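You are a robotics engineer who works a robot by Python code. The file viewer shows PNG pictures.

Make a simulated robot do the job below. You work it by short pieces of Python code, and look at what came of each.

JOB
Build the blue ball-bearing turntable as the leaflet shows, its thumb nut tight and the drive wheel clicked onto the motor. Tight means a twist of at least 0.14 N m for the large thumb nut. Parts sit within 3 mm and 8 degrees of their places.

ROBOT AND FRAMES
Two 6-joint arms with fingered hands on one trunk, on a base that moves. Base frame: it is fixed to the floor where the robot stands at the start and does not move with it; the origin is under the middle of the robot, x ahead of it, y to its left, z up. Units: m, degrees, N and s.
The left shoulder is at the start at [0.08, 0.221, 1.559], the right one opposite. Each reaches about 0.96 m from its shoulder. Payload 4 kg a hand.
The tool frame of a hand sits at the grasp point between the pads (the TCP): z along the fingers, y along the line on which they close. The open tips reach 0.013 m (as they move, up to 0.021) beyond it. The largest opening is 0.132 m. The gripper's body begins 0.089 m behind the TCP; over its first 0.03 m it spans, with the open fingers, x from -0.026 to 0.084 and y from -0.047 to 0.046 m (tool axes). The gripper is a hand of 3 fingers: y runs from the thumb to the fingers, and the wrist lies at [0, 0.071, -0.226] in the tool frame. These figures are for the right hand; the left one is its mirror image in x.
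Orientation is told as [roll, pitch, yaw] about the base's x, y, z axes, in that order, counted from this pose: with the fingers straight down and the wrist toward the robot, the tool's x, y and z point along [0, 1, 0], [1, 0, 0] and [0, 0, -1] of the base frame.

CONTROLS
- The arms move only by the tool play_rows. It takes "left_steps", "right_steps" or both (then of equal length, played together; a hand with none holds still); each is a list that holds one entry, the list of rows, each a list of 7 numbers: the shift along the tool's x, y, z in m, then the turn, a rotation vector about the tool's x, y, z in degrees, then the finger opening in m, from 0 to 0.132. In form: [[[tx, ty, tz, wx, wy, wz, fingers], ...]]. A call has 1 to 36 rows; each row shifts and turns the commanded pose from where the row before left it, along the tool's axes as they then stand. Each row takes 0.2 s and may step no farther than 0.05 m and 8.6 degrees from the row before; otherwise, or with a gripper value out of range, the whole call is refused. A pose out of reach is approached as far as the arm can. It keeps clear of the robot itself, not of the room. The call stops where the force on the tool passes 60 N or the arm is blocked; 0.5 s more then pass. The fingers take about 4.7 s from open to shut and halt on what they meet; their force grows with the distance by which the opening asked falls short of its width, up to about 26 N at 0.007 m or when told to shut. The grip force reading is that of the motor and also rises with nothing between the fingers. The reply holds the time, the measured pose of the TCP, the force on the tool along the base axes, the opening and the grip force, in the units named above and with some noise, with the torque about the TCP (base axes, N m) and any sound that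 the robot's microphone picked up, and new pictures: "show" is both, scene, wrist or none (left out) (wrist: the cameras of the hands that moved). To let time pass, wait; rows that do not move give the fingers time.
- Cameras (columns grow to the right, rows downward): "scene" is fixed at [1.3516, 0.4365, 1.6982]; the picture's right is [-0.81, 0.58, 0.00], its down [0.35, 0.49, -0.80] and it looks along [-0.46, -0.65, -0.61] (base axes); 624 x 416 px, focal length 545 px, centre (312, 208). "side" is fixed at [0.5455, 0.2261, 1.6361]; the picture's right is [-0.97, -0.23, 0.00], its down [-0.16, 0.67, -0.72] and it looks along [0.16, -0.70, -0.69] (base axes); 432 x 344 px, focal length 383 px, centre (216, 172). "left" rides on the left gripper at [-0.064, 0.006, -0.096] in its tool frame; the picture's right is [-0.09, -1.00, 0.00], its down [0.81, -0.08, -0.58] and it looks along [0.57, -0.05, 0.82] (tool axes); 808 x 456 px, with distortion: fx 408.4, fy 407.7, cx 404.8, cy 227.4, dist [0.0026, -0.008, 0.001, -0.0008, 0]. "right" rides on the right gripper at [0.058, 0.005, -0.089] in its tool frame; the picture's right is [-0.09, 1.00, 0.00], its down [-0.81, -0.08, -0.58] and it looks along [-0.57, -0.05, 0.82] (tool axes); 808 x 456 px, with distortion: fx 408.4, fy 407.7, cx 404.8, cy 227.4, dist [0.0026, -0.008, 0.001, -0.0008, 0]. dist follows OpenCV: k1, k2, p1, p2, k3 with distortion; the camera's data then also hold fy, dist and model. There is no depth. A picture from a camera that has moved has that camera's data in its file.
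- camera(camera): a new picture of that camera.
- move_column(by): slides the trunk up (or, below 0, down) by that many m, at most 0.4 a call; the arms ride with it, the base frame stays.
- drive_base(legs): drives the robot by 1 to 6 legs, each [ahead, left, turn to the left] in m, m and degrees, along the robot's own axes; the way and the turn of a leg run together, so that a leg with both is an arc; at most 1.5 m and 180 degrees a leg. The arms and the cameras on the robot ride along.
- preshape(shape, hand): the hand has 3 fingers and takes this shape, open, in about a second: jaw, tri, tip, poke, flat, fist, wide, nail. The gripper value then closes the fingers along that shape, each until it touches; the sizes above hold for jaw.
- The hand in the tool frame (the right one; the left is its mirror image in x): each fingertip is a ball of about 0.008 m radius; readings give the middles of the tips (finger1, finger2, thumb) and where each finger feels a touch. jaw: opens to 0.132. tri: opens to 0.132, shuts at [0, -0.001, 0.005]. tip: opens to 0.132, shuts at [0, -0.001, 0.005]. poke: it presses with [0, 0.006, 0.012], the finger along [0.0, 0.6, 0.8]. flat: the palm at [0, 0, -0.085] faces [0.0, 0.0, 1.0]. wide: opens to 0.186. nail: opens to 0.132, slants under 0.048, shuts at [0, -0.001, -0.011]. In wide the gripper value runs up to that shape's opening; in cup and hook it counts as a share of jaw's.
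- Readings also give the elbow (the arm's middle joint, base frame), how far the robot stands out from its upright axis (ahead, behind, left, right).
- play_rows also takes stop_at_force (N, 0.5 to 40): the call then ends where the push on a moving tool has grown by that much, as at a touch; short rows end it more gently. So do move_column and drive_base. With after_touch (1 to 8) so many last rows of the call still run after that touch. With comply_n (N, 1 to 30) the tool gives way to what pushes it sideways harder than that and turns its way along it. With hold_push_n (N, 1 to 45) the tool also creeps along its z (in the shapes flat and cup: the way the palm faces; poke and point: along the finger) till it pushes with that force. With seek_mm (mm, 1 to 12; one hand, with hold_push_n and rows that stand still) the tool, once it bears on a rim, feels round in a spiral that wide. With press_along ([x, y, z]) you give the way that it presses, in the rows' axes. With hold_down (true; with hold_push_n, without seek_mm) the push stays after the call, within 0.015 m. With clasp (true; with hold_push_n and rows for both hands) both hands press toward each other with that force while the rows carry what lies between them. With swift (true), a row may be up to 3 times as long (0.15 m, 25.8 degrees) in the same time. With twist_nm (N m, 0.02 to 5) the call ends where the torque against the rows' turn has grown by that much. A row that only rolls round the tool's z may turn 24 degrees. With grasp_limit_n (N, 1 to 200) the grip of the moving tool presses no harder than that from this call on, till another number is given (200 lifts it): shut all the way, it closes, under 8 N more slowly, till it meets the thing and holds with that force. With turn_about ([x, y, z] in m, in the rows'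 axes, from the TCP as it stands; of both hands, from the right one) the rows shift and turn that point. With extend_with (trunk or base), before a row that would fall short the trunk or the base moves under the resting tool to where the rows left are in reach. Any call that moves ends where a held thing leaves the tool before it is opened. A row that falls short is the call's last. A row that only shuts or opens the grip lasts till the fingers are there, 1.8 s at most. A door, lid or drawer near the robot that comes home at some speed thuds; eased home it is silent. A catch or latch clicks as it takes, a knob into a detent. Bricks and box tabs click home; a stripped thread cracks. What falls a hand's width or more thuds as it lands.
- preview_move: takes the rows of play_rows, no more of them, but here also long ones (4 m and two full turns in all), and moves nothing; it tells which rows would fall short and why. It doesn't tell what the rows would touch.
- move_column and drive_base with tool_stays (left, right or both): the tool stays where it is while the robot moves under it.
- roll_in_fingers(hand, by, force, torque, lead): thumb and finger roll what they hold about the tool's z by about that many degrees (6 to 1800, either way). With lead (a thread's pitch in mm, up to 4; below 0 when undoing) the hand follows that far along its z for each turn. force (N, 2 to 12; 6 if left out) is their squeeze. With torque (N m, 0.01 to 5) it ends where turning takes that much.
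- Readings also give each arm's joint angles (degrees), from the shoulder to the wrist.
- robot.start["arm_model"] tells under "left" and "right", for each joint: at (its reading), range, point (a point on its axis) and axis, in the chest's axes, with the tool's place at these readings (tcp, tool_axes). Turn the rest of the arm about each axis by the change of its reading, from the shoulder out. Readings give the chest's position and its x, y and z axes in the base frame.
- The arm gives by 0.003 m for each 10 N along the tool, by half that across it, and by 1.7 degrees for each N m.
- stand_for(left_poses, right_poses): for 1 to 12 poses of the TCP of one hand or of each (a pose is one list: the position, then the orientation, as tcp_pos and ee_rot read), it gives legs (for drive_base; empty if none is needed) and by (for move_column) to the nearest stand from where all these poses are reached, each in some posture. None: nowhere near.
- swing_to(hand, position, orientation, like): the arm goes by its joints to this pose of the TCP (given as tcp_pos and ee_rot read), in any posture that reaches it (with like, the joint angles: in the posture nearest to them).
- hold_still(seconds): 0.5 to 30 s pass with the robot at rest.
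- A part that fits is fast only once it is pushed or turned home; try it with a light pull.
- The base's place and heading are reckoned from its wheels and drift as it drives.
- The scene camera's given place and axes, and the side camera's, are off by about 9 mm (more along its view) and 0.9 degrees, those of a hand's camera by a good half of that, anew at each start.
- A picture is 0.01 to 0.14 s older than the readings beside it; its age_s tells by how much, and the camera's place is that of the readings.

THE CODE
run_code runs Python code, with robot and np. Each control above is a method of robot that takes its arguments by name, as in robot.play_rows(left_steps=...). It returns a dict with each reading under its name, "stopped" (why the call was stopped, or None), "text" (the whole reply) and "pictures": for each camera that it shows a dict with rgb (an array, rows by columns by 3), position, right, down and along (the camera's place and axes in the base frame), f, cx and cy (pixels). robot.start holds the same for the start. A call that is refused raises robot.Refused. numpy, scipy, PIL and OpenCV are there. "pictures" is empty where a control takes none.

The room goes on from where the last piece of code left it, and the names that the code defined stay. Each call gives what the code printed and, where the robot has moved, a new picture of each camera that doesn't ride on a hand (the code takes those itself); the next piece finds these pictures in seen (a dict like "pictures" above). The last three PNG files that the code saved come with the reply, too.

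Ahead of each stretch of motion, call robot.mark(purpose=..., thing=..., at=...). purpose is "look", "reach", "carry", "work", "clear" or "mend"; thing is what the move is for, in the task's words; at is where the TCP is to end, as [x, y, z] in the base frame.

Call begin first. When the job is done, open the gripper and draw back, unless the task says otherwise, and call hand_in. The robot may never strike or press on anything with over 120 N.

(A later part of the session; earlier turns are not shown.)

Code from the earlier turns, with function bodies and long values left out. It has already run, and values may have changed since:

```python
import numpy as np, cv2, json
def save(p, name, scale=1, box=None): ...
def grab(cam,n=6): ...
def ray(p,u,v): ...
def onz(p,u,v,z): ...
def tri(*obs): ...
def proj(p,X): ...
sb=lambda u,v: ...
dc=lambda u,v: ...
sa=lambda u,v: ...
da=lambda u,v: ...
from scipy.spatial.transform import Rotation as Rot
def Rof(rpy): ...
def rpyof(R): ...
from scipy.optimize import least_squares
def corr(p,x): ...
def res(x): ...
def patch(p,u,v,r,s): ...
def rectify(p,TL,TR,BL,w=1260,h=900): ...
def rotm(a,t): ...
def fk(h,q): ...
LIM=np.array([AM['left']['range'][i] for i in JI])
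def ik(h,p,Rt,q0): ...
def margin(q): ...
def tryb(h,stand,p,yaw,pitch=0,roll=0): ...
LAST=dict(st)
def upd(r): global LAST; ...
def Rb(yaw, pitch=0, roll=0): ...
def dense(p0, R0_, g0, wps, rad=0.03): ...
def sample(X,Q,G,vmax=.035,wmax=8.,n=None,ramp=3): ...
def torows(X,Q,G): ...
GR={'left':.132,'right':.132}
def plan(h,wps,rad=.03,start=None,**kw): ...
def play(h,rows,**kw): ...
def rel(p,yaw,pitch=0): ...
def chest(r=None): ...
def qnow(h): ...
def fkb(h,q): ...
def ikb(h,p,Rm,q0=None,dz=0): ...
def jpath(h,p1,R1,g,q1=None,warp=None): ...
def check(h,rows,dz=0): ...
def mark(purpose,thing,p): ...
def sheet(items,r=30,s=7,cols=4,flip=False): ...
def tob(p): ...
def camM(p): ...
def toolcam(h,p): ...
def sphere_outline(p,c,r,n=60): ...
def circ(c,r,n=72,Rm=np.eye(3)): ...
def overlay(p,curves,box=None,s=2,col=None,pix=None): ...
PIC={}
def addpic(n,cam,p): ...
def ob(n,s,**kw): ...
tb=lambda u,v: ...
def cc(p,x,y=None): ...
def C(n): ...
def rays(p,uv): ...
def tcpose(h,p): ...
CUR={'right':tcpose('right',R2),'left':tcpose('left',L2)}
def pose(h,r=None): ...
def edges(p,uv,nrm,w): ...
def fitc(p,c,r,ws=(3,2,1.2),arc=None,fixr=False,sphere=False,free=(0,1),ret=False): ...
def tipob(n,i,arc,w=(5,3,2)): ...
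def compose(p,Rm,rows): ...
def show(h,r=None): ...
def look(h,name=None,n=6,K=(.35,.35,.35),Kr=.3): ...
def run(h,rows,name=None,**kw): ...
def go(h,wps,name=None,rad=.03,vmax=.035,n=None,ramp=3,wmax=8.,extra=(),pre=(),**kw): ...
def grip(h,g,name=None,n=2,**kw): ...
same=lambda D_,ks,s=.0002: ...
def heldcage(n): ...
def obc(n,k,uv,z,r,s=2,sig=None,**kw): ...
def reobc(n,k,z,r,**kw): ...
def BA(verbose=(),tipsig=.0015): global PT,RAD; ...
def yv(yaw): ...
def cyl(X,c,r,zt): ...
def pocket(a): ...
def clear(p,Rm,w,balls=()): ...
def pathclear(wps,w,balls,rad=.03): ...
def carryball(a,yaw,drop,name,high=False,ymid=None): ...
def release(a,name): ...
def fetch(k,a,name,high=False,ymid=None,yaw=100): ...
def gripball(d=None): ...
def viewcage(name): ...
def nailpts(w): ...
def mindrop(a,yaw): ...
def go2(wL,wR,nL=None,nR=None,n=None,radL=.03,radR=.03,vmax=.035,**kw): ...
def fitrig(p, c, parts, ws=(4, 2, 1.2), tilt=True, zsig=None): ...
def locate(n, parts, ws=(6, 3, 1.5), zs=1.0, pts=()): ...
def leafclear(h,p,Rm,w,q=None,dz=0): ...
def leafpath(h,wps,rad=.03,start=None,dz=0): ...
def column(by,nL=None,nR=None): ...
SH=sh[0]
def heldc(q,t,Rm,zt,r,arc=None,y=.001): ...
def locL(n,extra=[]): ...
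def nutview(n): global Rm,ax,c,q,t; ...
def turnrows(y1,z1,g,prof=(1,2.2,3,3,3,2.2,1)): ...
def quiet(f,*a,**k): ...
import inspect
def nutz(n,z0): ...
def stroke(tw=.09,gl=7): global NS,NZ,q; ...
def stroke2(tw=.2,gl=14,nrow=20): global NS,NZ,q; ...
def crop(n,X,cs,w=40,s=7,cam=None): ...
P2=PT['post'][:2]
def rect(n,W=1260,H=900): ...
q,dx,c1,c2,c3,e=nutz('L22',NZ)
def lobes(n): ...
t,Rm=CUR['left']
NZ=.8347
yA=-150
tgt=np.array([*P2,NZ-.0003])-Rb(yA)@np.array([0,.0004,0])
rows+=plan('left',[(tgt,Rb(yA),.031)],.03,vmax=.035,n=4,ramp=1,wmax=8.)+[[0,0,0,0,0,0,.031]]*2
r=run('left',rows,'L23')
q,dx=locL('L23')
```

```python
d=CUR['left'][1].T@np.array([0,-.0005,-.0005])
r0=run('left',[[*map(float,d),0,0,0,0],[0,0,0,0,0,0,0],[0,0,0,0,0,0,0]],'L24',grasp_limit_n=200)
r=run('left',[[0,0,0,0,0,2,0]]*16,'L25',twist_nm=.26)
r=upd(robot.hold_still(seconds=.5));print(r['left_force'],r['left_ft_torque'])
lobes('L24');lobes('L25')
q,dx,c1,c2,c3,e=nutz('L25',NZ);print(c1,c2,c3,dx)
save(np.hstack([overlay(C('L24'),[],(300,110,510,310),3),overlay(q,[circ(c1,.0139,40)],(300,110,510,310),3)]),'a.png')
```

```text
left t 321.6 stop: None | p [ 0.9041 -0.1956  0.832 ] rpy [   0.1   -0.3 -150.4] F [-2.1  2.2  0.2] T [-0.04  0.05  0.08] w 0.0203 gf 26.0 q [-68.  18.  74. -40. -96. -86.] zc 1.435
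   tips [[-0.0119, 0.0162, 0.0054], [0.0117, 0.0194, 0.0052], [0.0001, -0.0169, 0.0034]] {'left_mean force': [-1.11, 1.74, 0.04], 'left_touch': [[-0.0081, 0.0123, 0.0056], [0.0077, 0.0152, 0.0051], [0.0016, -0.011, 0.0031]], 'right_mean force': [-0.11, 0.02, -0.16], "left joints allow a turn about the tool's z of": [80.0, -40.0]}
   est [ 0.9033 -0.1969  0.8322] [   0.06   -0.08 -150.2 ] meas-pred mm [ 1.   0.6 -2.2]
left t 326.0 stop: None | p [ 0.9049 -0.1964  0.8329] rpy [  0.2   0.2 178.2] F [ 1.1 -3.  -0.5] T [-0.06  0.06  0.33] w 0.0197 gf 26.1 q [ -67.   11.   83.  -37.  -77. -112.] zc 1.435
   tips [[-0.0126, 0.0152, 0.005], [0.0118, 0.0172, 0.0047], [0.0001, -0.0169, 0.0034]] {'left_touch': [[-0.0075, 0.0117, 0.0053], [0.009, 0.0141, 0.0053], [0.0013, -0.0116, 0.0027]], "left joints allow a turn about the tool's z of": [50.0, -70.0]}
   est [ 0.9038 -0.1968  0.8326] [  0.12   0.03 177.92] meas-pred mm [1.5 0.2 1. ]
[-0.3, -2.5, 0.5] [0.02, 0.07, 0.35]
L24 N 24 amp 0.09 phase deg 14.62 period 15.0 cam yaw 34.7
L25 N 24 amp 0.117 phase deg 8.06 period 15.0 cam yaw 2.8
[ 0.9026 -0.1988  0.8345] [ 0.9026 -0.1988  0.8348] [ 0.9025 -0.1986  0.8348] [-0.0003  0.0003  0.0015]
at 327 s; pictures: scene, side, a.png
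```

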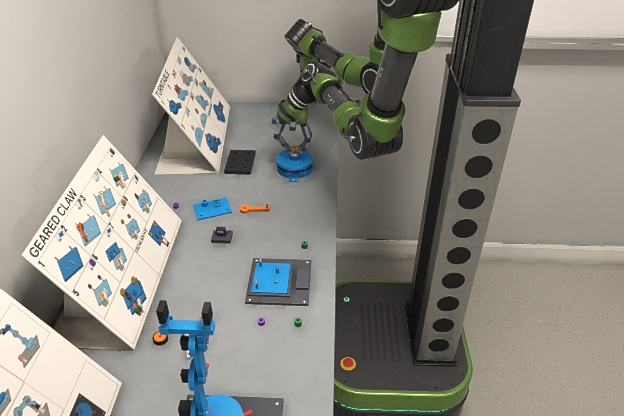

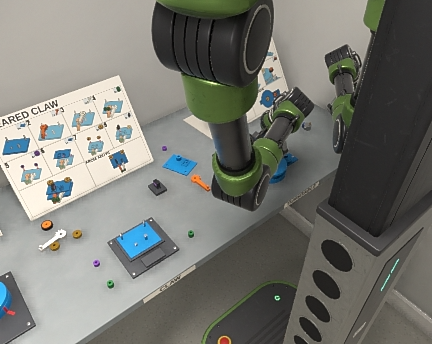

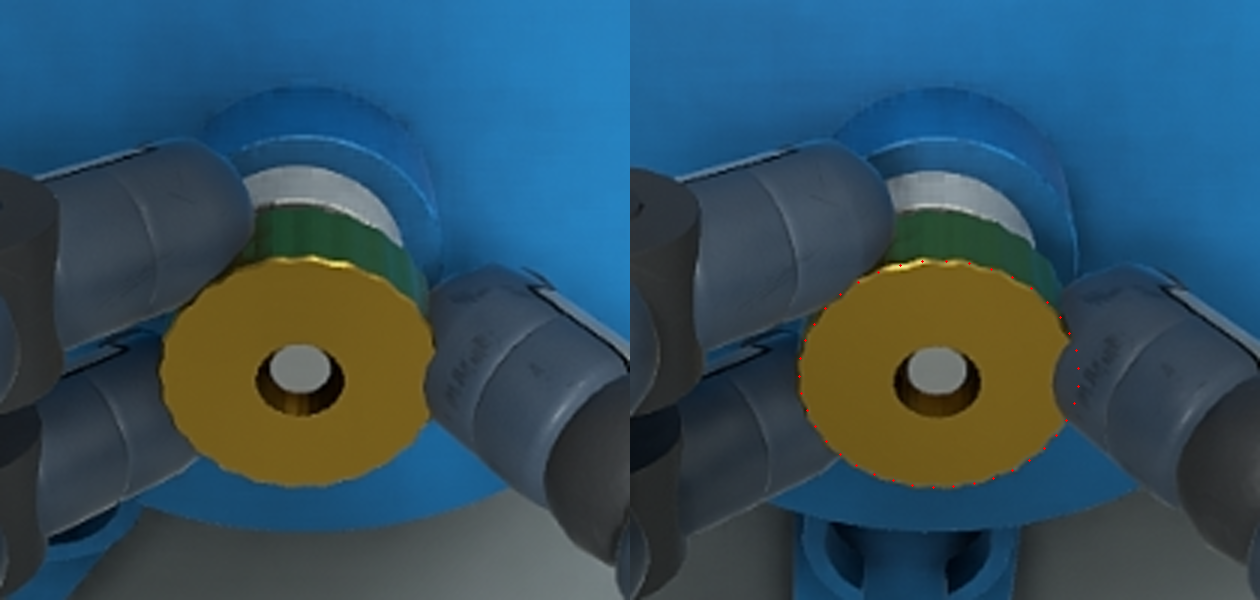

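```python
M0=np.array([.98,-.476,.775])
L=[]
for n in PIC:
    try:
        p=C(n);uv=proj(p,np.array([M0]))[0];d=M0-p['position']
        if 10<uv[0]<p['rgb'].shape[1]-10 and 10<uv[1]<p['rgb'].shape[0]-10 and d@p['along']/np.linalg.norm(d)>.6: L.append(n);print(n,uv.round(0),round(np.linalg.norm(d),3),round(np.degrees(np.arcsin(-d[2]/np.linalg.norm(d)))),end=' | ')
    except Exception as e: pass
save(np.hstack([crop('R50',M0,[],w=60,s=6),crop('R51',M0,[],w=60,s=6)]),'a.png')
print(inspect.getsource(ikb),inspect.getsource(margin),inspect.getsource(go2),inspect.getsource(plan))
```

```text
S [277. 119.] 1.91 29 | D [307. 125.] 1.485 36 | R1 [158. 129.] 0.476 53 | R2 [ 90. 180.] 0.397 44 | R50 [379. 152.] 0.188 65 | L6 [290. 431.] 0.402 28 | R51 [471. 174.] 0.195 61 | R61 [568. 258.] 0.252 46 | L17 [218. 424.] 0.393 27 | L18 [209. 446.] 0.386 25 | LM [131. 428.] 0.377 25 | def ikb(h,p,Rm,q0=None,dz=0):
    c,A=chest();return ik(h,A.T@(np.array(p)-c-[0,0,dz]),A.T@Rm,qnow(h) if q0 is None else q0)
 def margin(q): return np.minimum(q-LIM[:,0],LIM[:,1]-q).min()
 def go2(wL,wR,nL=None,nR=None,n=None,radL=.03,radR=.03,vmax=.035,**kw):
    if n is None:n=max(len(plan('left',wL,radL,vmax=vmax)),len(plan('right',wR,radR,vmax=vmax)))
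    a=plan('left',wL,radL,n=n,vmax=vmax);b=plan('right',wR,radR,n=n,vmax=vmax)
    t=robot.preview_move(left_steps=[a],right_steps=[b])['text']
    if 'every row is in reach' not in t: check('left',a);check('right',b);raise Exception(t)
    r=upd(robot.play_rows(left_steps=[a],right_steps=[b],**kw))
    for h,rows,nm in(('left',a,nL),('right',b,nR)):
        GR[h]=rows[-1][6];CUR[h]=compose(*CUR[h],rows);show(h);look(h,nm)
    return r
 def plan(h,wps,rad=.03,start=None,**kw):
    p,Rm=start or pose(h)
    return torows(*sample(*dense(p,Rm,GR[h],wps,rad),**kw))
at 327 s; pictures: a.png
```

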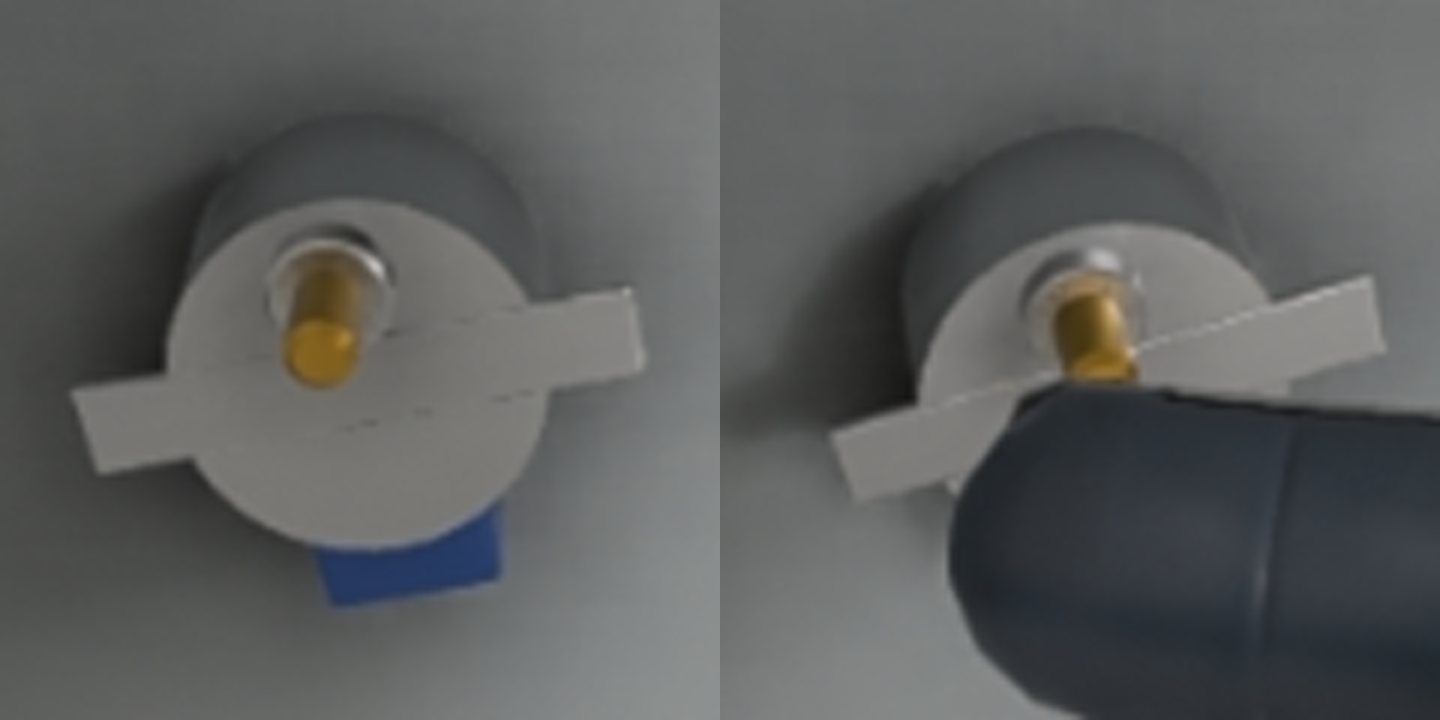

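```python
p=C('R50');uv0=proj(p,np.array([M0]))[0].round().astype(int)-60
px=lambda x,y:(uv0[0]+x/6-.5,uv0[1]+y/6-.5)
zt=.7798
ear=np.array([onz(p,*px(*a),zt) for a in [(72,389),(98,474),(646,368),(634,286)]]);print(ear.round(4),ear.mean(0))
e=(ear[0]+ear[1]-ear[2]-ear[3])/2;print('len',np.linalg.norm(e),'dir',np.degrees(np.arctan2(e[1],e[0])),'w',np.linalg.norm(ear[0]-ear[1]),np.linalg.norm(ear[2]-ear[3]))
mc,mr,e_,k_=fitc(p,ear.mean(0),.014,arc=[(35,175),(215,345)]);print(mc,mr,e_)
print('bottom',fitc(p,[*mc[:2],.761],mr,arc=[(50,130)],fixr=True,free=(2,)))
ma=np.degrees(np.arctan2(e[1],e[0]))-90
for zc in (.7798,.778,.776):
    cp=np.array([onz(p,*px(*a),zc) for a in [(332,607),(501,578)]]);print(zc,((cp-mc)@np.c_[yv(ma),yv(ma+90)]*1000).round(1))
for zs in (.789,.790,.791,.792):
    s_=onz(p,*px(322,355),zs);print(zs,((s_-mc)@np.c_[yv(ma),yv(ma+90)]*1000).round(1))
def motor_curves(c,a,R_=None):
    ex,ey=yv(a),yv(a+90);ez=np.array([0,0,1.])
    if R_ is not None: ex,ey,ez=R_@ex,R_@ey,R_@ez
    seg=lambda A,B,n=8:np.linspace(A,B,n)
    P=lambda x,y,z:c+(ex*x+ey*y+ez*z)/1000
    ci=lambda x,z,r,n:np.array([P(x+r*np.cos(b),r*np.sin(b),z) for b in np.linspace(0,2*np.pi,n,endpoint=False)])
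    return [ci(0,0,14,40),ci(0,-19,14,40),np.vstack([seg(P(3.5,21,0),P(3.5,-21,0),14),seg(P(-3.5,21,0),P(-3.5,-21,0),14)]),ci(-8,12,2.5,12),np.vstack([seg(P(19,6,-1),P(19,-6,-1)),seg(P(19,6,-19),P(19,-6,-19))])]
save(np.hstack([crop(n,M0,motor_curves(mc,ma),w=60,s=4) for n in ['R50','R51','R61']]),'a.png')
L=[]
for n in PIC:
    p=C(n);uv=proj(p,np.array([PT['seat']]))[0];d=PT['seat']-p['position']
    if 50<uv[0]<758 and 50<uv[1]<406 and d@p['along']/np.linalg.norm(d)>.6 and n[0] in 'RL': L.append(n);print(n,uv.round(0),round(np.linalg.norm(d),3),round(np.degrees(np.arcsin(-d[2]/np.linalg.norm(d)))),end=' | ')
```

```text
[[ 0.9795 -0.4973  0.7798]
 [ 0.9865 -0.4962  0.7798]
 [ 0.9782 -0.4551  0.7798]
 [ 0.9718 -0.4561  0.7798]] [ 0.979  -0.4762  0.7798]
len 0.04192718253443248 dir -79.01819856882506 w 0.007088915282970251 0.006470522063184731
[ 0.9792 -0.4763  0.7798] 0.014021902844430409 0.02
bottom (array([ 0.9792, -0.4763,  0.7614]), np.float64(0.014021902844430409), 0.12, 20)
0.7798 [[-18.1   6.5]
 [-18.2  -7. ]]
0.778 [[-19.1   6.8]
 [-19.2  -6.8]]
0.776 [[-20.2   7.2]
 [-20.3  -6.5]]
0.789 [6.6 0.4]
0.79 [7.  0.2]
0.791 [7.5 0. ]
0.792 [ 7.9 -0.2]
R1 [362.  63.] 0.394 76 | R2 [349.  99.] 0.293 71 | R7 [192.  77.] 0.165 60 | R8 [171.  95.] 0.149 57 | R15 [184. 277.] 0.199 41 | R16 [184. 277.] 0.199 41 | R18 [136. 168.] 0.173 48 | R19 [135. 166.] 0.172 48 | R21 [184. 145.] 0.162 54 | R22 [184. 146.] 0.162 54 | R43 [242. 233.] 0.158 49 | R44 [246. 237.] 0.157 48 | R48 [316.  80.] 0.126 71 | R49 [312.  77.] 0.126 71 | L6 [320. 233.] 0.237 53 | L7 [309. 255.] 0.22 50 | L8 [313. 256.] 0.221 50 | L9 [301. 297.] 0.198 44 | L10 [301. 296.] 0.198 44 | R57 [231.  59.] 0.198 65 | R58 [199.  71.] 0.177 61 | R59 [188.  84.] 0.165 59 | R60 [188.  84.] 0.165 59 | L17 [295. 226.]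 0.227 53 | L18 [287. 245.] 0.214 50 | L19 [437. 280.] 0.22 48 | LN [345. 274.] 0.215 48 | LM [261. 229.] 0.206 51 | L20 [345. 274.] 0.215 48 | L21 [349. 276.] 0.215 48 | L22 [380. 279.] 0.215 48 | L23 [310. 270.] 0.215 48 | L24 [311. 271.] 0.213 48 | L25 [394. 292.] 0.218 46 |
at 327 s; pictures: a.png
```

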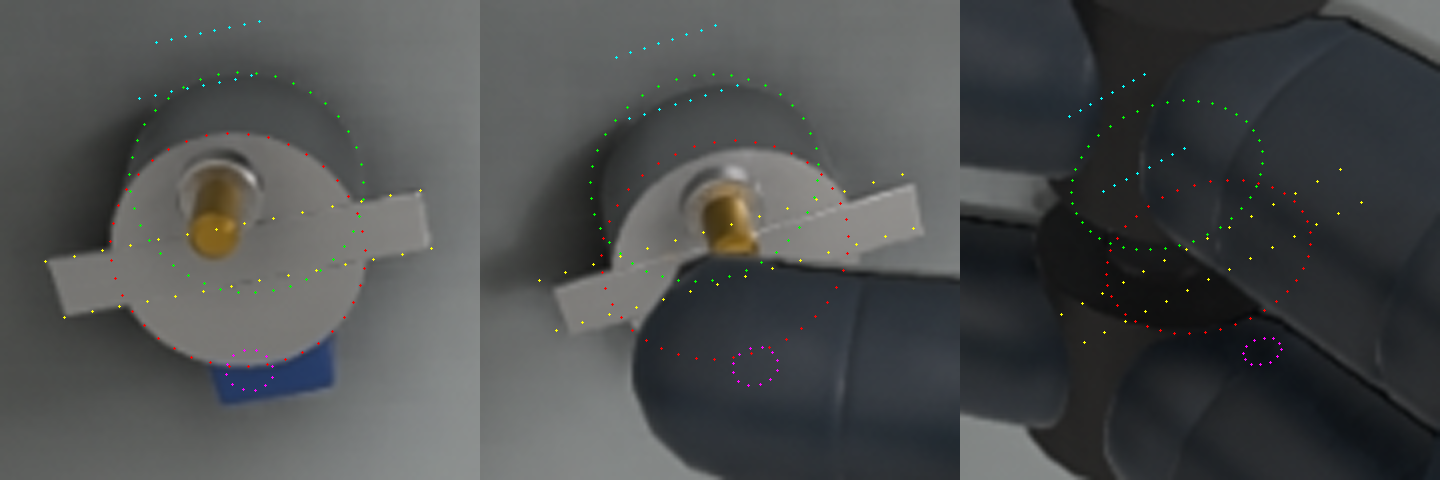

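```python
ma=11.;MC=mc.copy()
def topview(n,c,z,half=.03,res=.00008,cam=None):
    p=cam or C(n);g=np.arange(-half,half,res);U,V=np.meshgrid(-g,-g,indexing='ij')
    uv=proj(p,np.stack([c[0]+U,c[1]+V,np.full_like(U,z)],-1)).astype(np.float32);im=cv2.remap(p['rgb'],uv[...,0],uv[...,1],cv2.INTER_CUBIC)
    for i in np.arange(-half,half,.005):
        for j in np.arange(-half,half,.005): cv2.circle(im,(int((j+half)/res),int((i+half)/res)),1,(255,255,0),-1)
    return im
save(np.hstack([topview('R48',PT['seat'],.7743),topview('R58',PT['seat'],.7743)]),'a.png')
save(crop('R48',PT['seat'],[],w=78,s=6),'b.png')
```

```text
at 327 s; pictures: a.png, b.png
```

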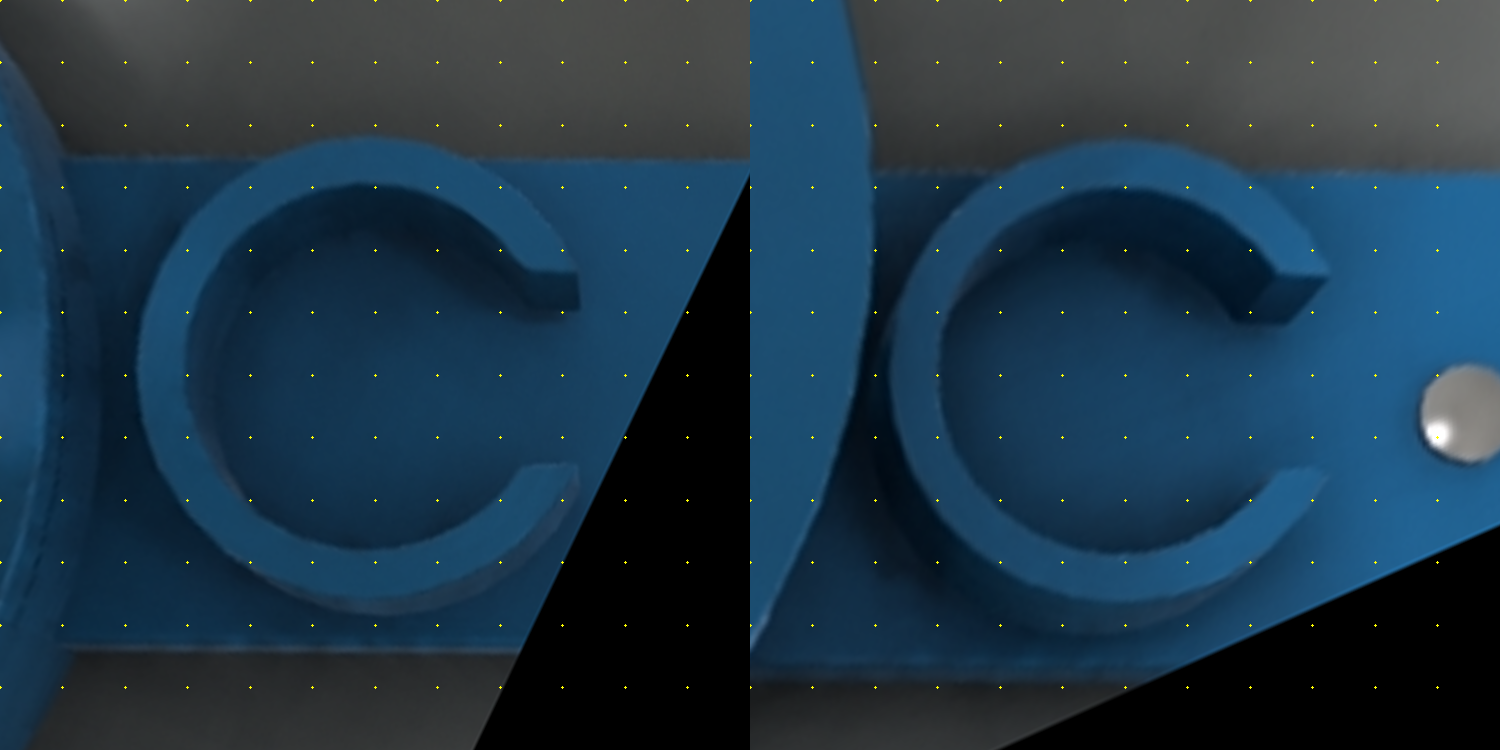

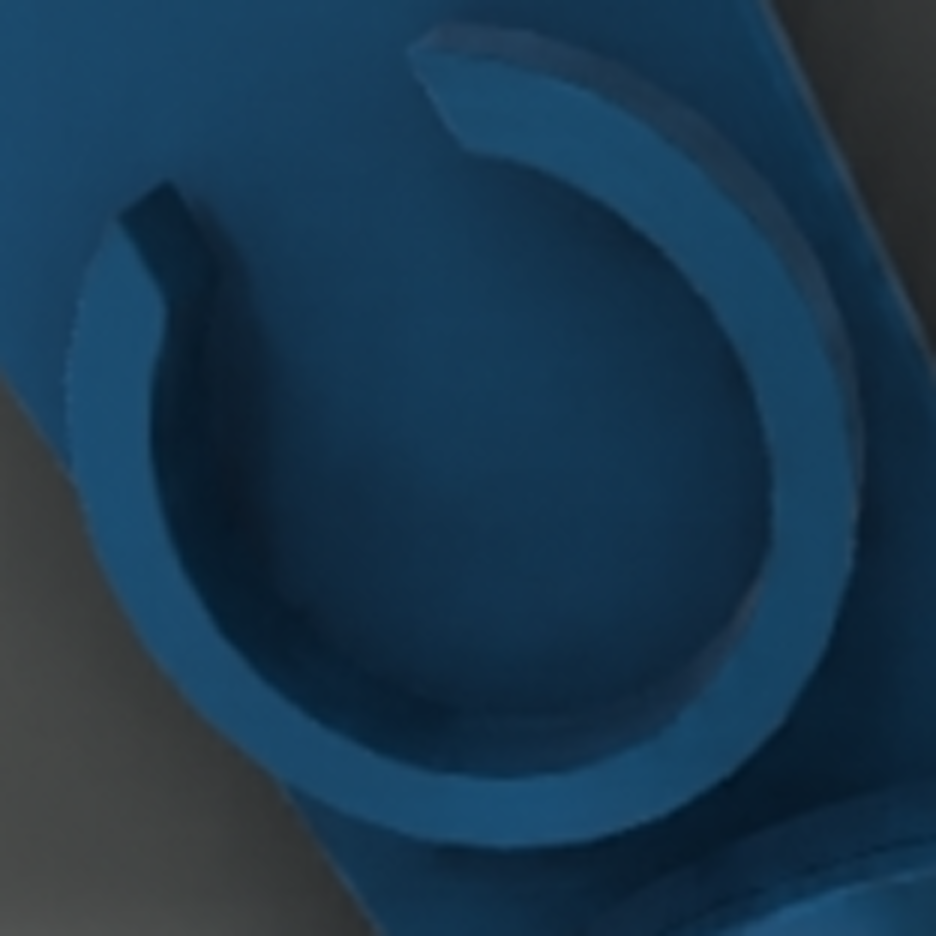

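```python
print(LIM, LAST['chest position'])
S_=PT['seat']
for dz in (0,.04,.08,.1,.12,.14,.15):
    out=[]
    for h,p,y,q0 in [('right',[.980,-.481,.7823],101,None),('right',[S_[0]-.005,S_[1],.786],0,[35,-10,70,0,-60,-10]),('right',[S_[0]-.005,S_[1],.812],0,[35,-10,70,0,-60,-10]),('left',[1.1452,.4596,.7745],-100,None),('left',[S_[0],S_[1]+.008,.80],-165,None)]:
        res=ikb(h,p,Rb(y),None if q0 is None else np.array(q0,float),dz)
        out.append(res)
    print(dz)
    for o in out: print('    ',o[0].round(0),np.round(o[1:],4),'margin',margin(o[0]).round(1))
W0=PT['wheel']
for n in ['L1','L2','L3','L4','L5']: print(n,proj(C(n),np.array([W0]))[0].round(0))
save(np.hstack([crop('L1',W0,[circ(W0,.0126,20),circ(W0,.016,20)],w=40,s=8),crop('L2',W0,[circ(W0,.0126,20),circ(W0,.016,20),circ(W0-[0,0,.01],.016,20)],w=40,s=8)]),'a.png')
```

```text
[[-107.  107.]
 [ -66.  124.]
 [   2.  147.]
 [-164.  164.]
 [-115.  115.]
 [-172.  172.]] [0.4533, -0.3556, 1.435]
0
     [  32.   -1.   89.  -32.  -62. -124.] [0.] margin 47.8
     [  12.   -9.   97.   -9. -128.  -14.] [0.0001] margin -12.6
     [  12.   -9.  102.  -10. -132.  -15.] [0.] margin -16.8
     [  18.   23.   55.  -39.  -63. -105.] [0.0001] margin 52.3
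     [-71.  29.  50. -41. -79. -87.] [0.] margin 36.2
0.04
     [  32.   -0.   81.  -35.  -56. -120.] [0.] margin 52.3
     [  12.   -8.   89.   -8. -121.  -13.] [0.] margin -5.9
     [  12.   -9.   95.   -9. -125.  -14.] [0.] margin -10.3
     [ 18.  27.  41. -43. -55. -98.] [0.] margin 39.1
     [-71.  34.  34. -43. -71. -79.] [0.] margin 32.4
0.08
     [  32.    2.   71.  -38.  -50. -114.] [0.] margin 57.7
     [  12.   -6.   80.   -8. -114.  -12.] [0.] margin 1.0
     [  12.   -7.   86.   -8. -119.  -13.] [0.] margin -3.5
     [ 18.  38.  14. -53. -44. -82.] [0.0086] margin 11.7
     [-71.  40.  18. -45. -62. -71.] [0.0175] margin 15.7
0.1
     [  32.    4.   66.  -40.  -47. -111.] [0.] margin 61.0
     [  12.   -4.   75.   -8. -110.  -11.] [0.] margin 4.6
     [  12.   -6.   82.   -8. -115.  -12.] [0.] margin -0.1
     [ 18.  35.  18. -50. -44. -85.] [0.0284] margin 15.7
     [-71.  39.  18. -44. -61. -71.] [0.0323] margin 15.7
0.12
     [  32.    6.   59.  -43.  -44. -107.] [0.0001] margin 57.4
     [  12.   -3.   70.   -8. -107.  -11.] [0.] margin 8.4
     [  12.   -5.   77.   -8. -111.  -11.] [0.] margin 3.5
     [ 18.  34.  18. -49. -42. -86.] [0.0472] margin 15.7
     [-71.  37.  18. -44. -60. -71.] [0.0476] margin 15.7
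0.14
     [  32.    8.   52.  -46.  -41. -102.] [0.] margin 50.3
     [  12.   -1.   64.   -7. -103.  -10.] [0.] margin 12.5
     [  12.   -3.   72.   -8. -108.  -11.] [0.] margin 7.3
     [ 18.  37.  10. -52. -37. -82.] [0.0672] margin 7.9
     [-71.  36.  18. -43. -59. -71.] [0.0633] margin 15.7
0.15
     [ 32.  10.  48. -49. -39. -99.] [0.] margin 46.2
     [  12.    0.   61.   -7. -100.  -10.] [0.] margin 14.6
     [  12.   -2.   69.   -8. -106.  -11.] [0.] margin 9.2
     [ 18.  37.   8. -52. -36. -82.] [0.0772] margin 6.3
     [-71.  36.  18. -43. -59. -71.] [0.0713] margin 15.7
L1 [403. 244.]
L2 [403. 310.]
L3 [414. 436.]
L4 [412. 488.]
L5 [412. 488.]
at 327 s; pictures: a.png
```

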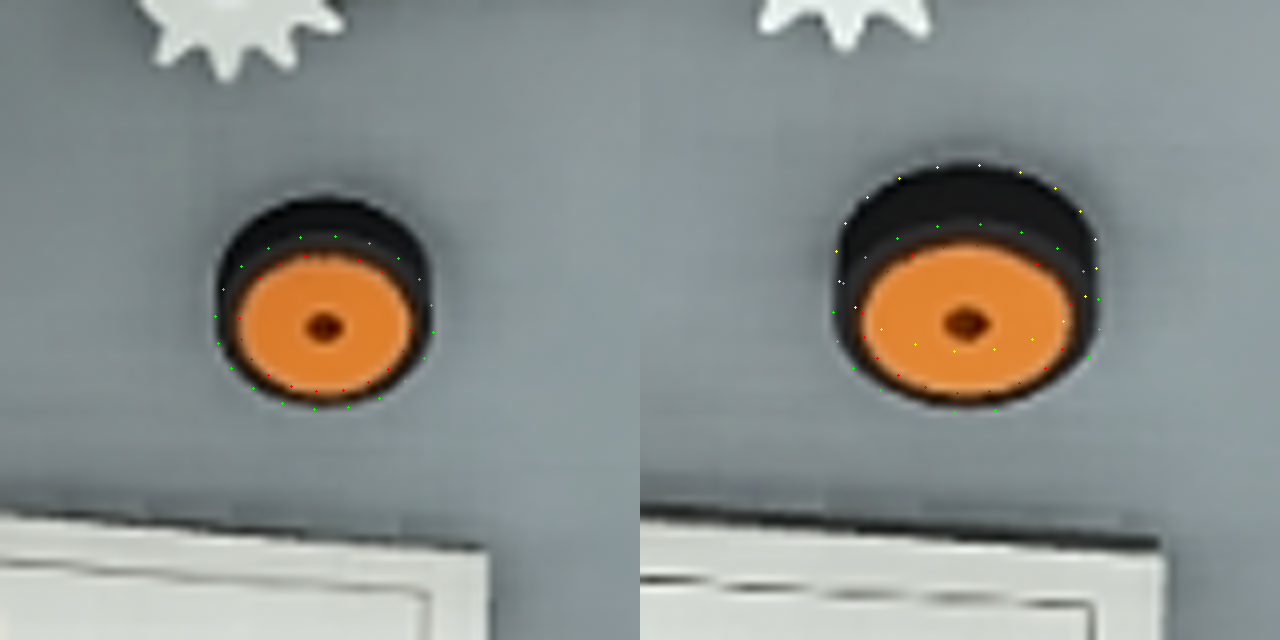

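```python
pS=C('S');print(pS['position'])
for pxl in [(163,303),(208,303)]:
    for z in (.8,.85,.9,.95,1.0,1.05,1.1):
        X=onz(pS,*pxl,z);print(pxl,X.round(3),'side',proj(C('D'),X).round(0),'L1',proj(C('L1'),X).round(0))
save(np.vstack([PIC['L1']['rgb'],PIC['L2']['rgb']]),'a.png')
```

```text
[0.7982 1.1864 1.6969]
(163, 303) [1.151 0.394 0.8  ] side [ 64. 205.] L1 [344. 259.]
(163, 303) [1.131 0.439 0.85 ] side [ 47. 205.] L1 [383. 279.]
(163, 303) [1.111 0.483 0.9  ] side [ 27. 205.] L1 [434. 305.]
(163, 303) [1.092 0.527 0.95 ] side [  4. 204.] L1 [500. 339.]
(163, 303) [1.072 0.571 1.   ] side [-22. 204.] L1 [592. 386.]
(163, 303) [1.052 0.615 1.05 ] side [-52. 204.] L1 [727. 454.]
(163, 303) [1.033 0.659 1.1  ] side [-88. 203.] L1 [928. 555.]
(208, 303) [1.053 0.39  0.8  ] side [ 80. 225.] L1 [342. 182.]
(208, 303) [1.039 0.435 0.85 ] side [ 62. 225.] L1 [386. 199.]
(208, 303) [1.024 0.479 0.9  ] side [ 41. 225.] L1 [445. 222.]
(208, 303) [1.01  0.524 0.95 ] side [ 17. 224.] L1 [524. 253.]
(208, 303) [0.996 0.568 1.   ] side [-10. 224.] L1 [639. 298.]
(208, 303) [0.982 0.612 1.05 ] side [-42. 224.] L1 [814. 367.]
(208, 303) [0.968 0.657 1.1  ] side [-80. 223.] L1 [1064.  468.]
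at 327 s; pictures: a.png
```

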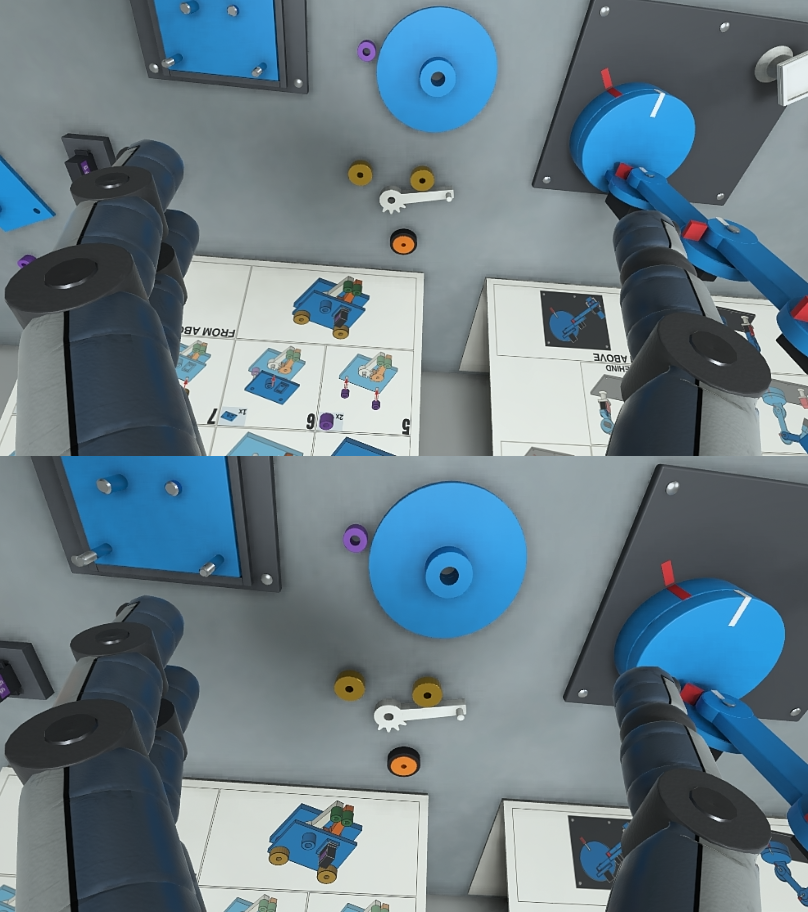

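```python
mark('clear','large thumb nut',[*P2,.964])
t,Rm=CUR['left'];CUR['left']=(t+dx,Rm)
r=run('left',[[0,0,0,0,0,0,.046]],'L26')
z0=LAST['chest position'][2]
r=upd(robot.move_column(by=.13,tool_stays='right'));dz=r['chest position'][2]-z0;print(dz,r['stopped'])
CUR['left']=(CUR['left'][0]+[0,0,dz],CUR['left'][1])
for h,n in (('left','L27'),('right','R62')): show(h);look(h,n,K=(.8,.8,.8))
lobes('L26')
save(PIC['L27']['rgb'],'a.png',1.5)
```

```text
left t 327.7 stop: None | p [ 0.9031 -0.1957  0.8326] rpy [ -0.1   0.3 177.6] F [-0.2 -0.3  0.4] T [0. 0. 0.] w 0.0457 gf 0.1 q [ -67.   11.   83.  -37.  -77. -112.] zc 1.435
   tips [[-0.0121, 0.0295, 0.0054], [0.0122, 0.031, 0.0056], [0.0, -0.0318, 0.0033]] {'left_mean force': [-0.56, -0.93, -0.46], 'right_mean force': [-0.08, 0.1, 0.05], "left joints allow a turn about the tool's z of": [50.0, -70.0]}
   est [ 0.9037 -0.1964  0.8335] [  0.07   0.11 177.82] meas-pred mm [ 0.5  0.4 -1.4]
0.12880000000000003 None
left t 330.4 stop: None | p [ 0.904  -0.1967  0.9621] rpy [ -0.1   0.3 177.6] F [-0.  -0.9  0.6] T [0.02 0.01 0.02] w 0.046 gf 0.0 q [ -67.   11.   83.  -37.  -77. -112.] zc 1.5638
   tips [[-0.012, 0.0304, 0.0048], [0.0122, 0.031, 0.0056], [0.0, -0.0318, 0.0033]] {}
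   est [ 0.904  -0.1966  0.9625] [  0.03   0.17 177.75] meas-pred mm [ 0.4 -0.3  0.3]
right t 330.4 stop: None | p [ 0.8687 -0.5253  0.8498] rpy [ 0.   0.4 68.4] F [-0.1 -0.1  0. ] T [ 0.01 -0.01  0.03] w 0.0291 gf 0.0 q [  46.   -4.   81.  -41.  -65. -100.] zc 1.5638
   tips [[0.0117, 0.0233, -0.0093], [-0.0122, 0.0236, -0.0103], [-0.0005, -0.0238, -0.0119]] {}
   est [ 0.8701 -0.5251  0.8497] [-0.02  0.15 68.23] meas-pred mm [ 0.  -0.2 -1.1]
L26 N 24 amp 0.118 phase deg 8.59 period 15.0 cam yaw 2.7
at 330 s; pictures: scene, side, a.png
```

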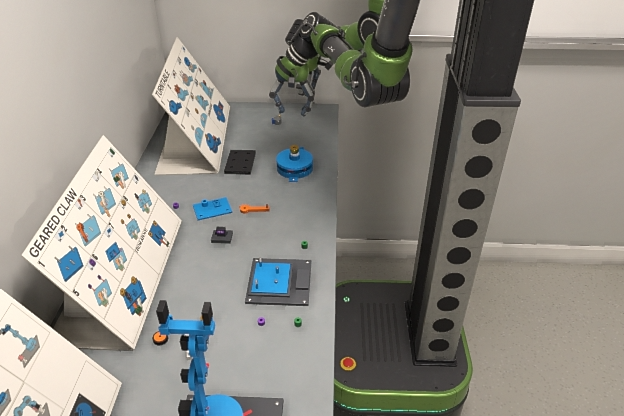

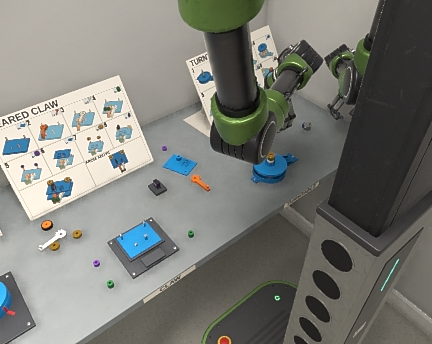

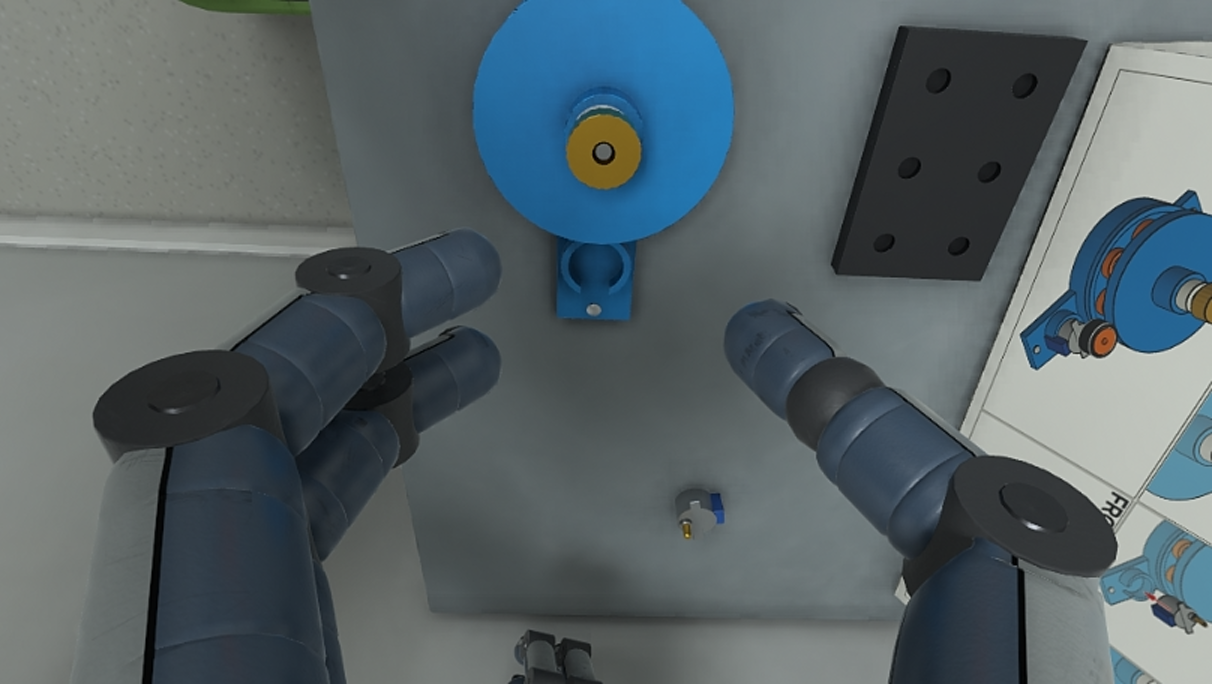

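```python
gp=MC-.0055*yv(ma+90);gp[2]=.7823
mark('reach','motor',gp)
upd(robot.preshape(shape='jaw',hand='right'));GR['right']=.132
wL=[(np.array([1.0,.12,.96]),Rb(-135),.046),(np.array([*W0[:2],.945]),Rb(-100),.046)]
wR=[(np.array([*gp[:2],.812]),Rb(ma+90),.05)]
print(len(plan('left',wL,.2)),len(plan('right',wR)))
r=go2(wL,wR,'L28','R63',radL=.2)
p=C('R63');save(overlay(p,motor_curves(MC,ma),(200,60,600,340),3),'a.png')
```

```text
24 8
left t 336.9 stop: None | p [1.145  0.4617 0.9457] rpy [   0.2    0.1 -100.2] F [-0.2  0.4  1.1] T [ 0.02 -0.01  0.  ] w 0.046 gf 0.0 q [  19.   20.   67.  -37.  -69. -112.] zc 1.5642
   tips [[-0.012, 0.0304, 0.0048], [0.0122, 0.031, 0.0056], [0.0, -0.0318, 0.0033]] {"left joints allow a turn about the tool's z of": [40.0, -90.0], "right joints allow a turn about the tool's z of": [310.0, -30.0]}
   est [1.1451 0.462  0.9449] [   0.05    0.02 -100.06] meas-pred mm [-0.3  2.4 -0.4]
right t 336.9 stop: None | p [ 0.9805 -0.4823  0.8132] rpy [  0.2   0.3 101.1] F [ 0.1 -0.6 -0.3] T [ 0.01 -0.04  0.01] w 0.0506 gf 0.2 q [  33.    3.   67.  -40.  -47. -112.] zc 1.5642
   tips [[0.0119, 0.0338, 0.0046], [-0.0119, 0.0337, 0.0048], [0.0007, -0.0341, 0.0044]] {"left joints allow a turn about the tool's z of": [40.0, -90.0], "right joints allow a turn about the tool's z of": [310.0, -30.0]}
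   est [ 0.9804 -0.4815  0.8124] [  0.06   0.09 101.04] meas-pred mm [0.4 0.5 1.2]
at 337 s; pictures: scene, side, a.png
```

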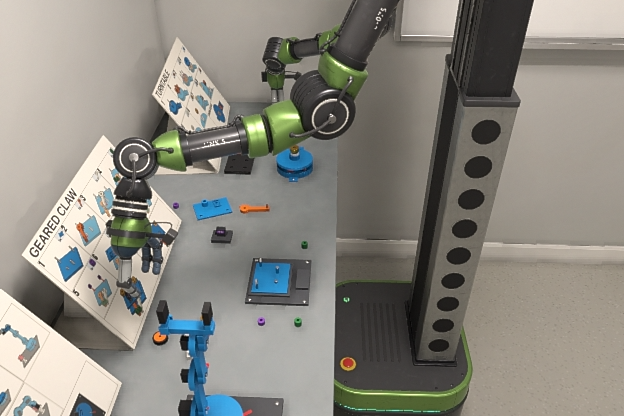

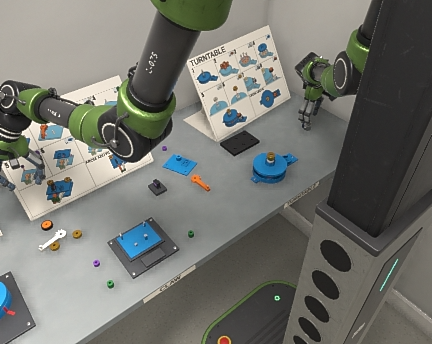

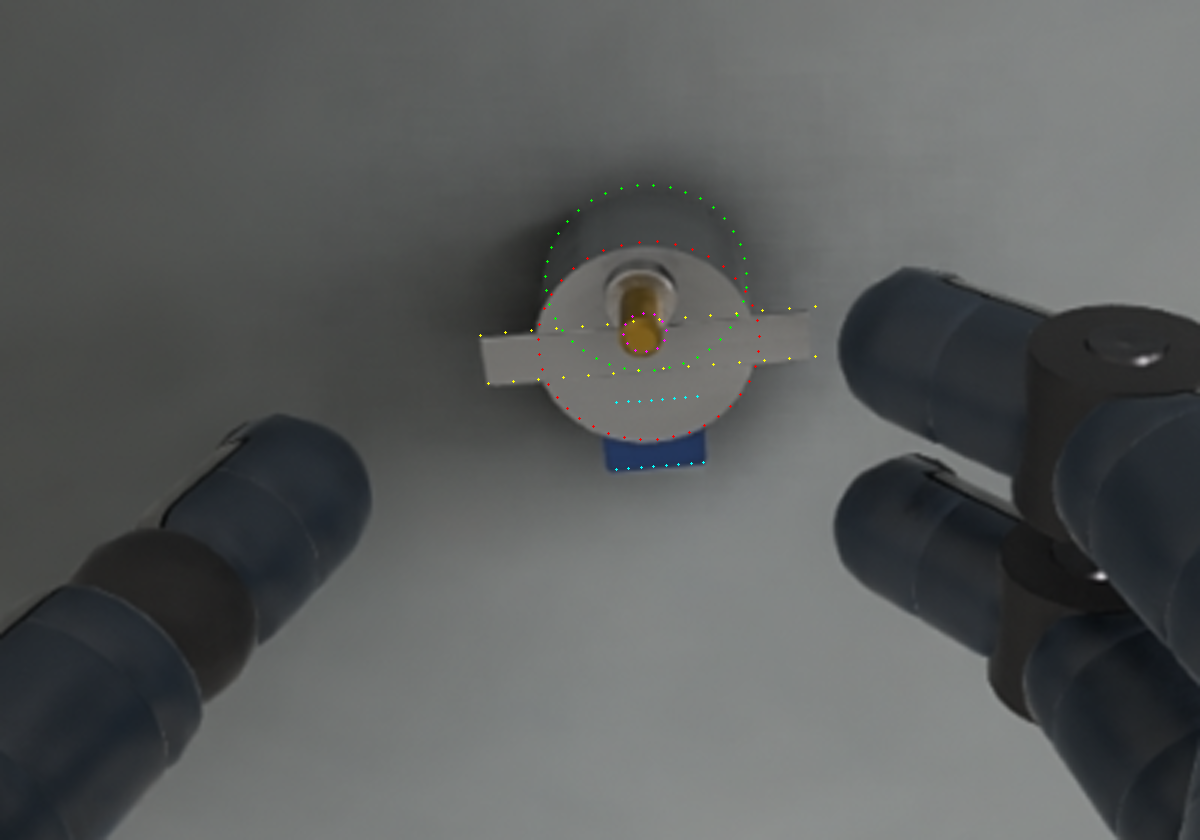

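```python
def mparts(use='top bot ear end tip'):
    seg=lambda A,B,n=10:np.linspace(A,B,n)
    arc=lambda x,z,r,a0,a1,n:np.array([[x+r*np.cos(b),r*np.sin(b),z] for b in np.radians(np.linspace(a0,a1,n))])
    D={'top':[arc(0,0,14,-68,68,28),arc(0,0,14,112,248,28)],'bot':[arc(0,-19,14,135,225,20)],
       'ear':[seg([sx*3.5,sy*15,0],[sx*3.5,sy*20,0],6) for sx in(1,-1) for sy in(1,-1)],'end':[seg([-2.5,sy*21,0],[2.5,sy*21,0],6) for sy in(1,-1)],
       'tip':[arc(-8,SH,2.5,-80,80,14)]}
    return [X/1000 for k in use.split() for X in D[k]]
SH=12.
def fitmodel(p,c,R0,parts,ws=(4,2,1.2),tiltsig=None,zsig=None,mask=None):
    x=np.zeros(6);c=np.array(c,float)
    pos=lambda x:(c+x[:3]*1e-3,Rot.from_rotvec(np.radians(x[3:])).as_matrix()@R0)
    gen=lambda x,X:X@pos(x)[1].T+pos(x)[0]
    for w in ws:
        Es=[]
        for X in parts:
            uv=proj(p,gen(x,X));tg=np.gradient(uv,axis=0);nr=np.c_[tg[:,1],-tg[:,0]];nr/=np.linalg.norm(nr,axis=1)[:,None]
            E,ok=edges(p,uv,nr,w)
            if mask is not None: ok=ok&mask(uv)
            Es.append((E,nr,ok))
        f=lambda x:np.concatenate([((proj(p,gen(x,X))-E)*nr).sum(1)[ok] for X,(E,nr,ok) in zip(parts,Es)])
        g=lambda x:np.concatenate([(lambda e,s:np.sign(e)*s*np.sqrt(np.log1p((e/s)**2)))(f(x),max(.3,w/5)),x[3:5]*(1/tiltsig if tiltsig else .01),[x[2]*(1/zsig if zsig else 0)]])
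        x=least_squares(g,x).x
    c1,R1=pos(x);print('model',c1,'yaw',round(np.degrees(np.arctan2(R1[1,0],R1[0,0])),2),'tilt',np.degrees(R1[:2,2]).round(2),'res',np.median(np.abs(f(x))).round(2),len(f(x)))
    return c1,R1,[gen(x,X) for X in parts]
Rz=lambda a:Rot.from_euler('z',a,degrees=True).as_matrix()
c1,R1,cs=fitmodel(p,MC,Rz(ma),mparts(),tiltsig=.01)
c1,R1,cs=fitmodel(p,MC,Rz(ma),mparts('top bot ear end'),tiltsig=.01)
c1,R1,cs=fitmodel(p,MC,Rz(ma),mparts('top bot ear end'),tiltsig=.01,zsig=.3)
save(overlay(p,cs,(340,110,490,230),7),'a.png')
```

```text
model [ 0.9803 -0.4766  0.7789] yaw 10.74 tilt [ 0. -0.] res 0.16 117
model [ 0.9803 -0.4766  0.7788] yaw 10.71 tilt [-0. -0.] res 0.1 103
model [ 0.9799 -0.4766  0.7797] yaw 10.75 tilt [ 0. -0.] res 0.07 104
at 337 s; pictures: a.png
```

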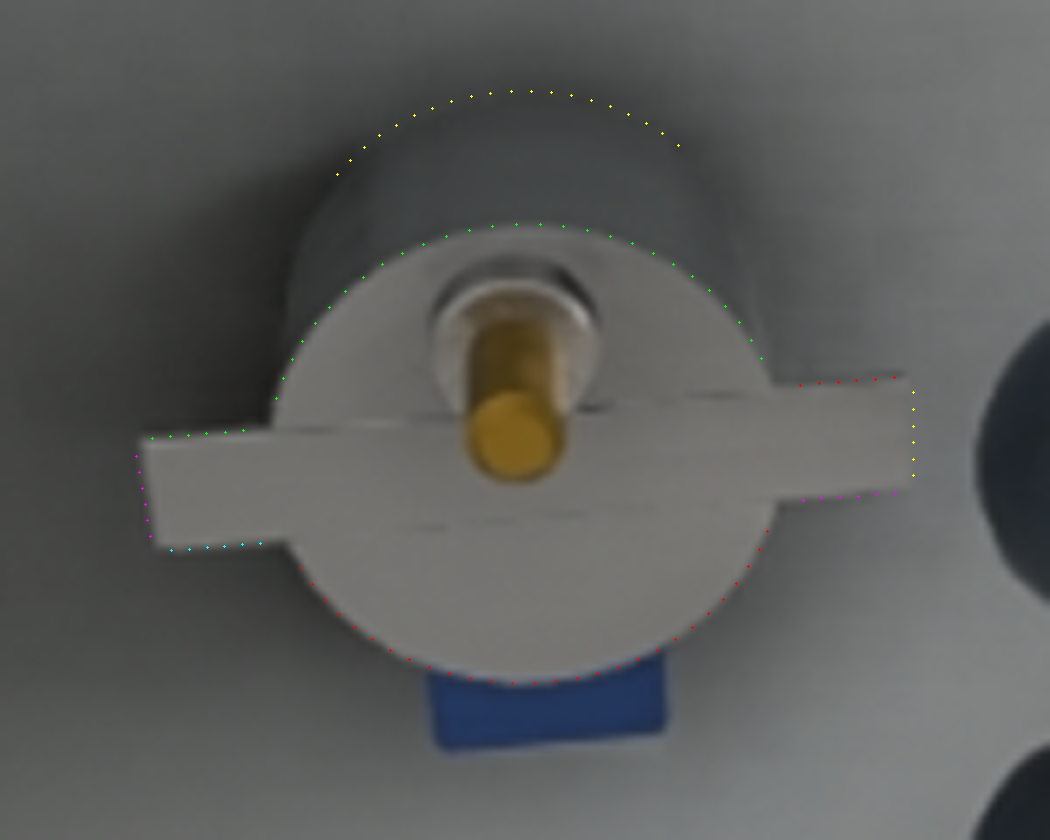

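```python
MC=np.array([.9800,-.4766,.7795]);ma=10.75
gp=MC-.0052*yv(ma+90);gp[2]=MC[2]+.0026
r=go('right',[(gp,Rb(ma+90),.046)],'R64',vmax=.008)
p=C('R64');c1,R1,cs=fitmodel(p,MC,Rz(ma),mparts('top bot ear end'),tiltsig=.01,zsig=.6)
t,Rm=CUR['right'];print('motor top in tool mm',(Rm.T@(c1-t)*1000).round(1))
save(overlay(p,cs,(250,90,570,320),4),'a.png')
```

```text
right t 338.7 stop: None | p [ 0.9788 -0.4823  0.7834] rpy [  0.2   0.3 101.1] F [-0.3  0.2  0.5] T [0.   0.01 0.02] w 0.0452 gf 0.0 q [  33.    6.   58.  -44.  -42. -106.] zc 1.5642
   tips [[0.0118, 0.0321, 0.005], [-0.0121, 0.0323, 0.0046], [0.0002, -0.0319, 0.0046]] {"right joints allow a turn about the tool's z of": [80.0, -30.0]}
   est [ 0.9804 -0.4818  0.7824] [  0.05   0.09 100.85] meas-pred mm [-1.5 -0.3  0.7]
model [ 0.9806 -0.4762  0.7792] yaw 10.57 tilt [-0. -0.] res 0.15 107
motor top in tool mm [-1.3  5.5  3.1]
at 339 s; pictures: scene, side, a.png
```

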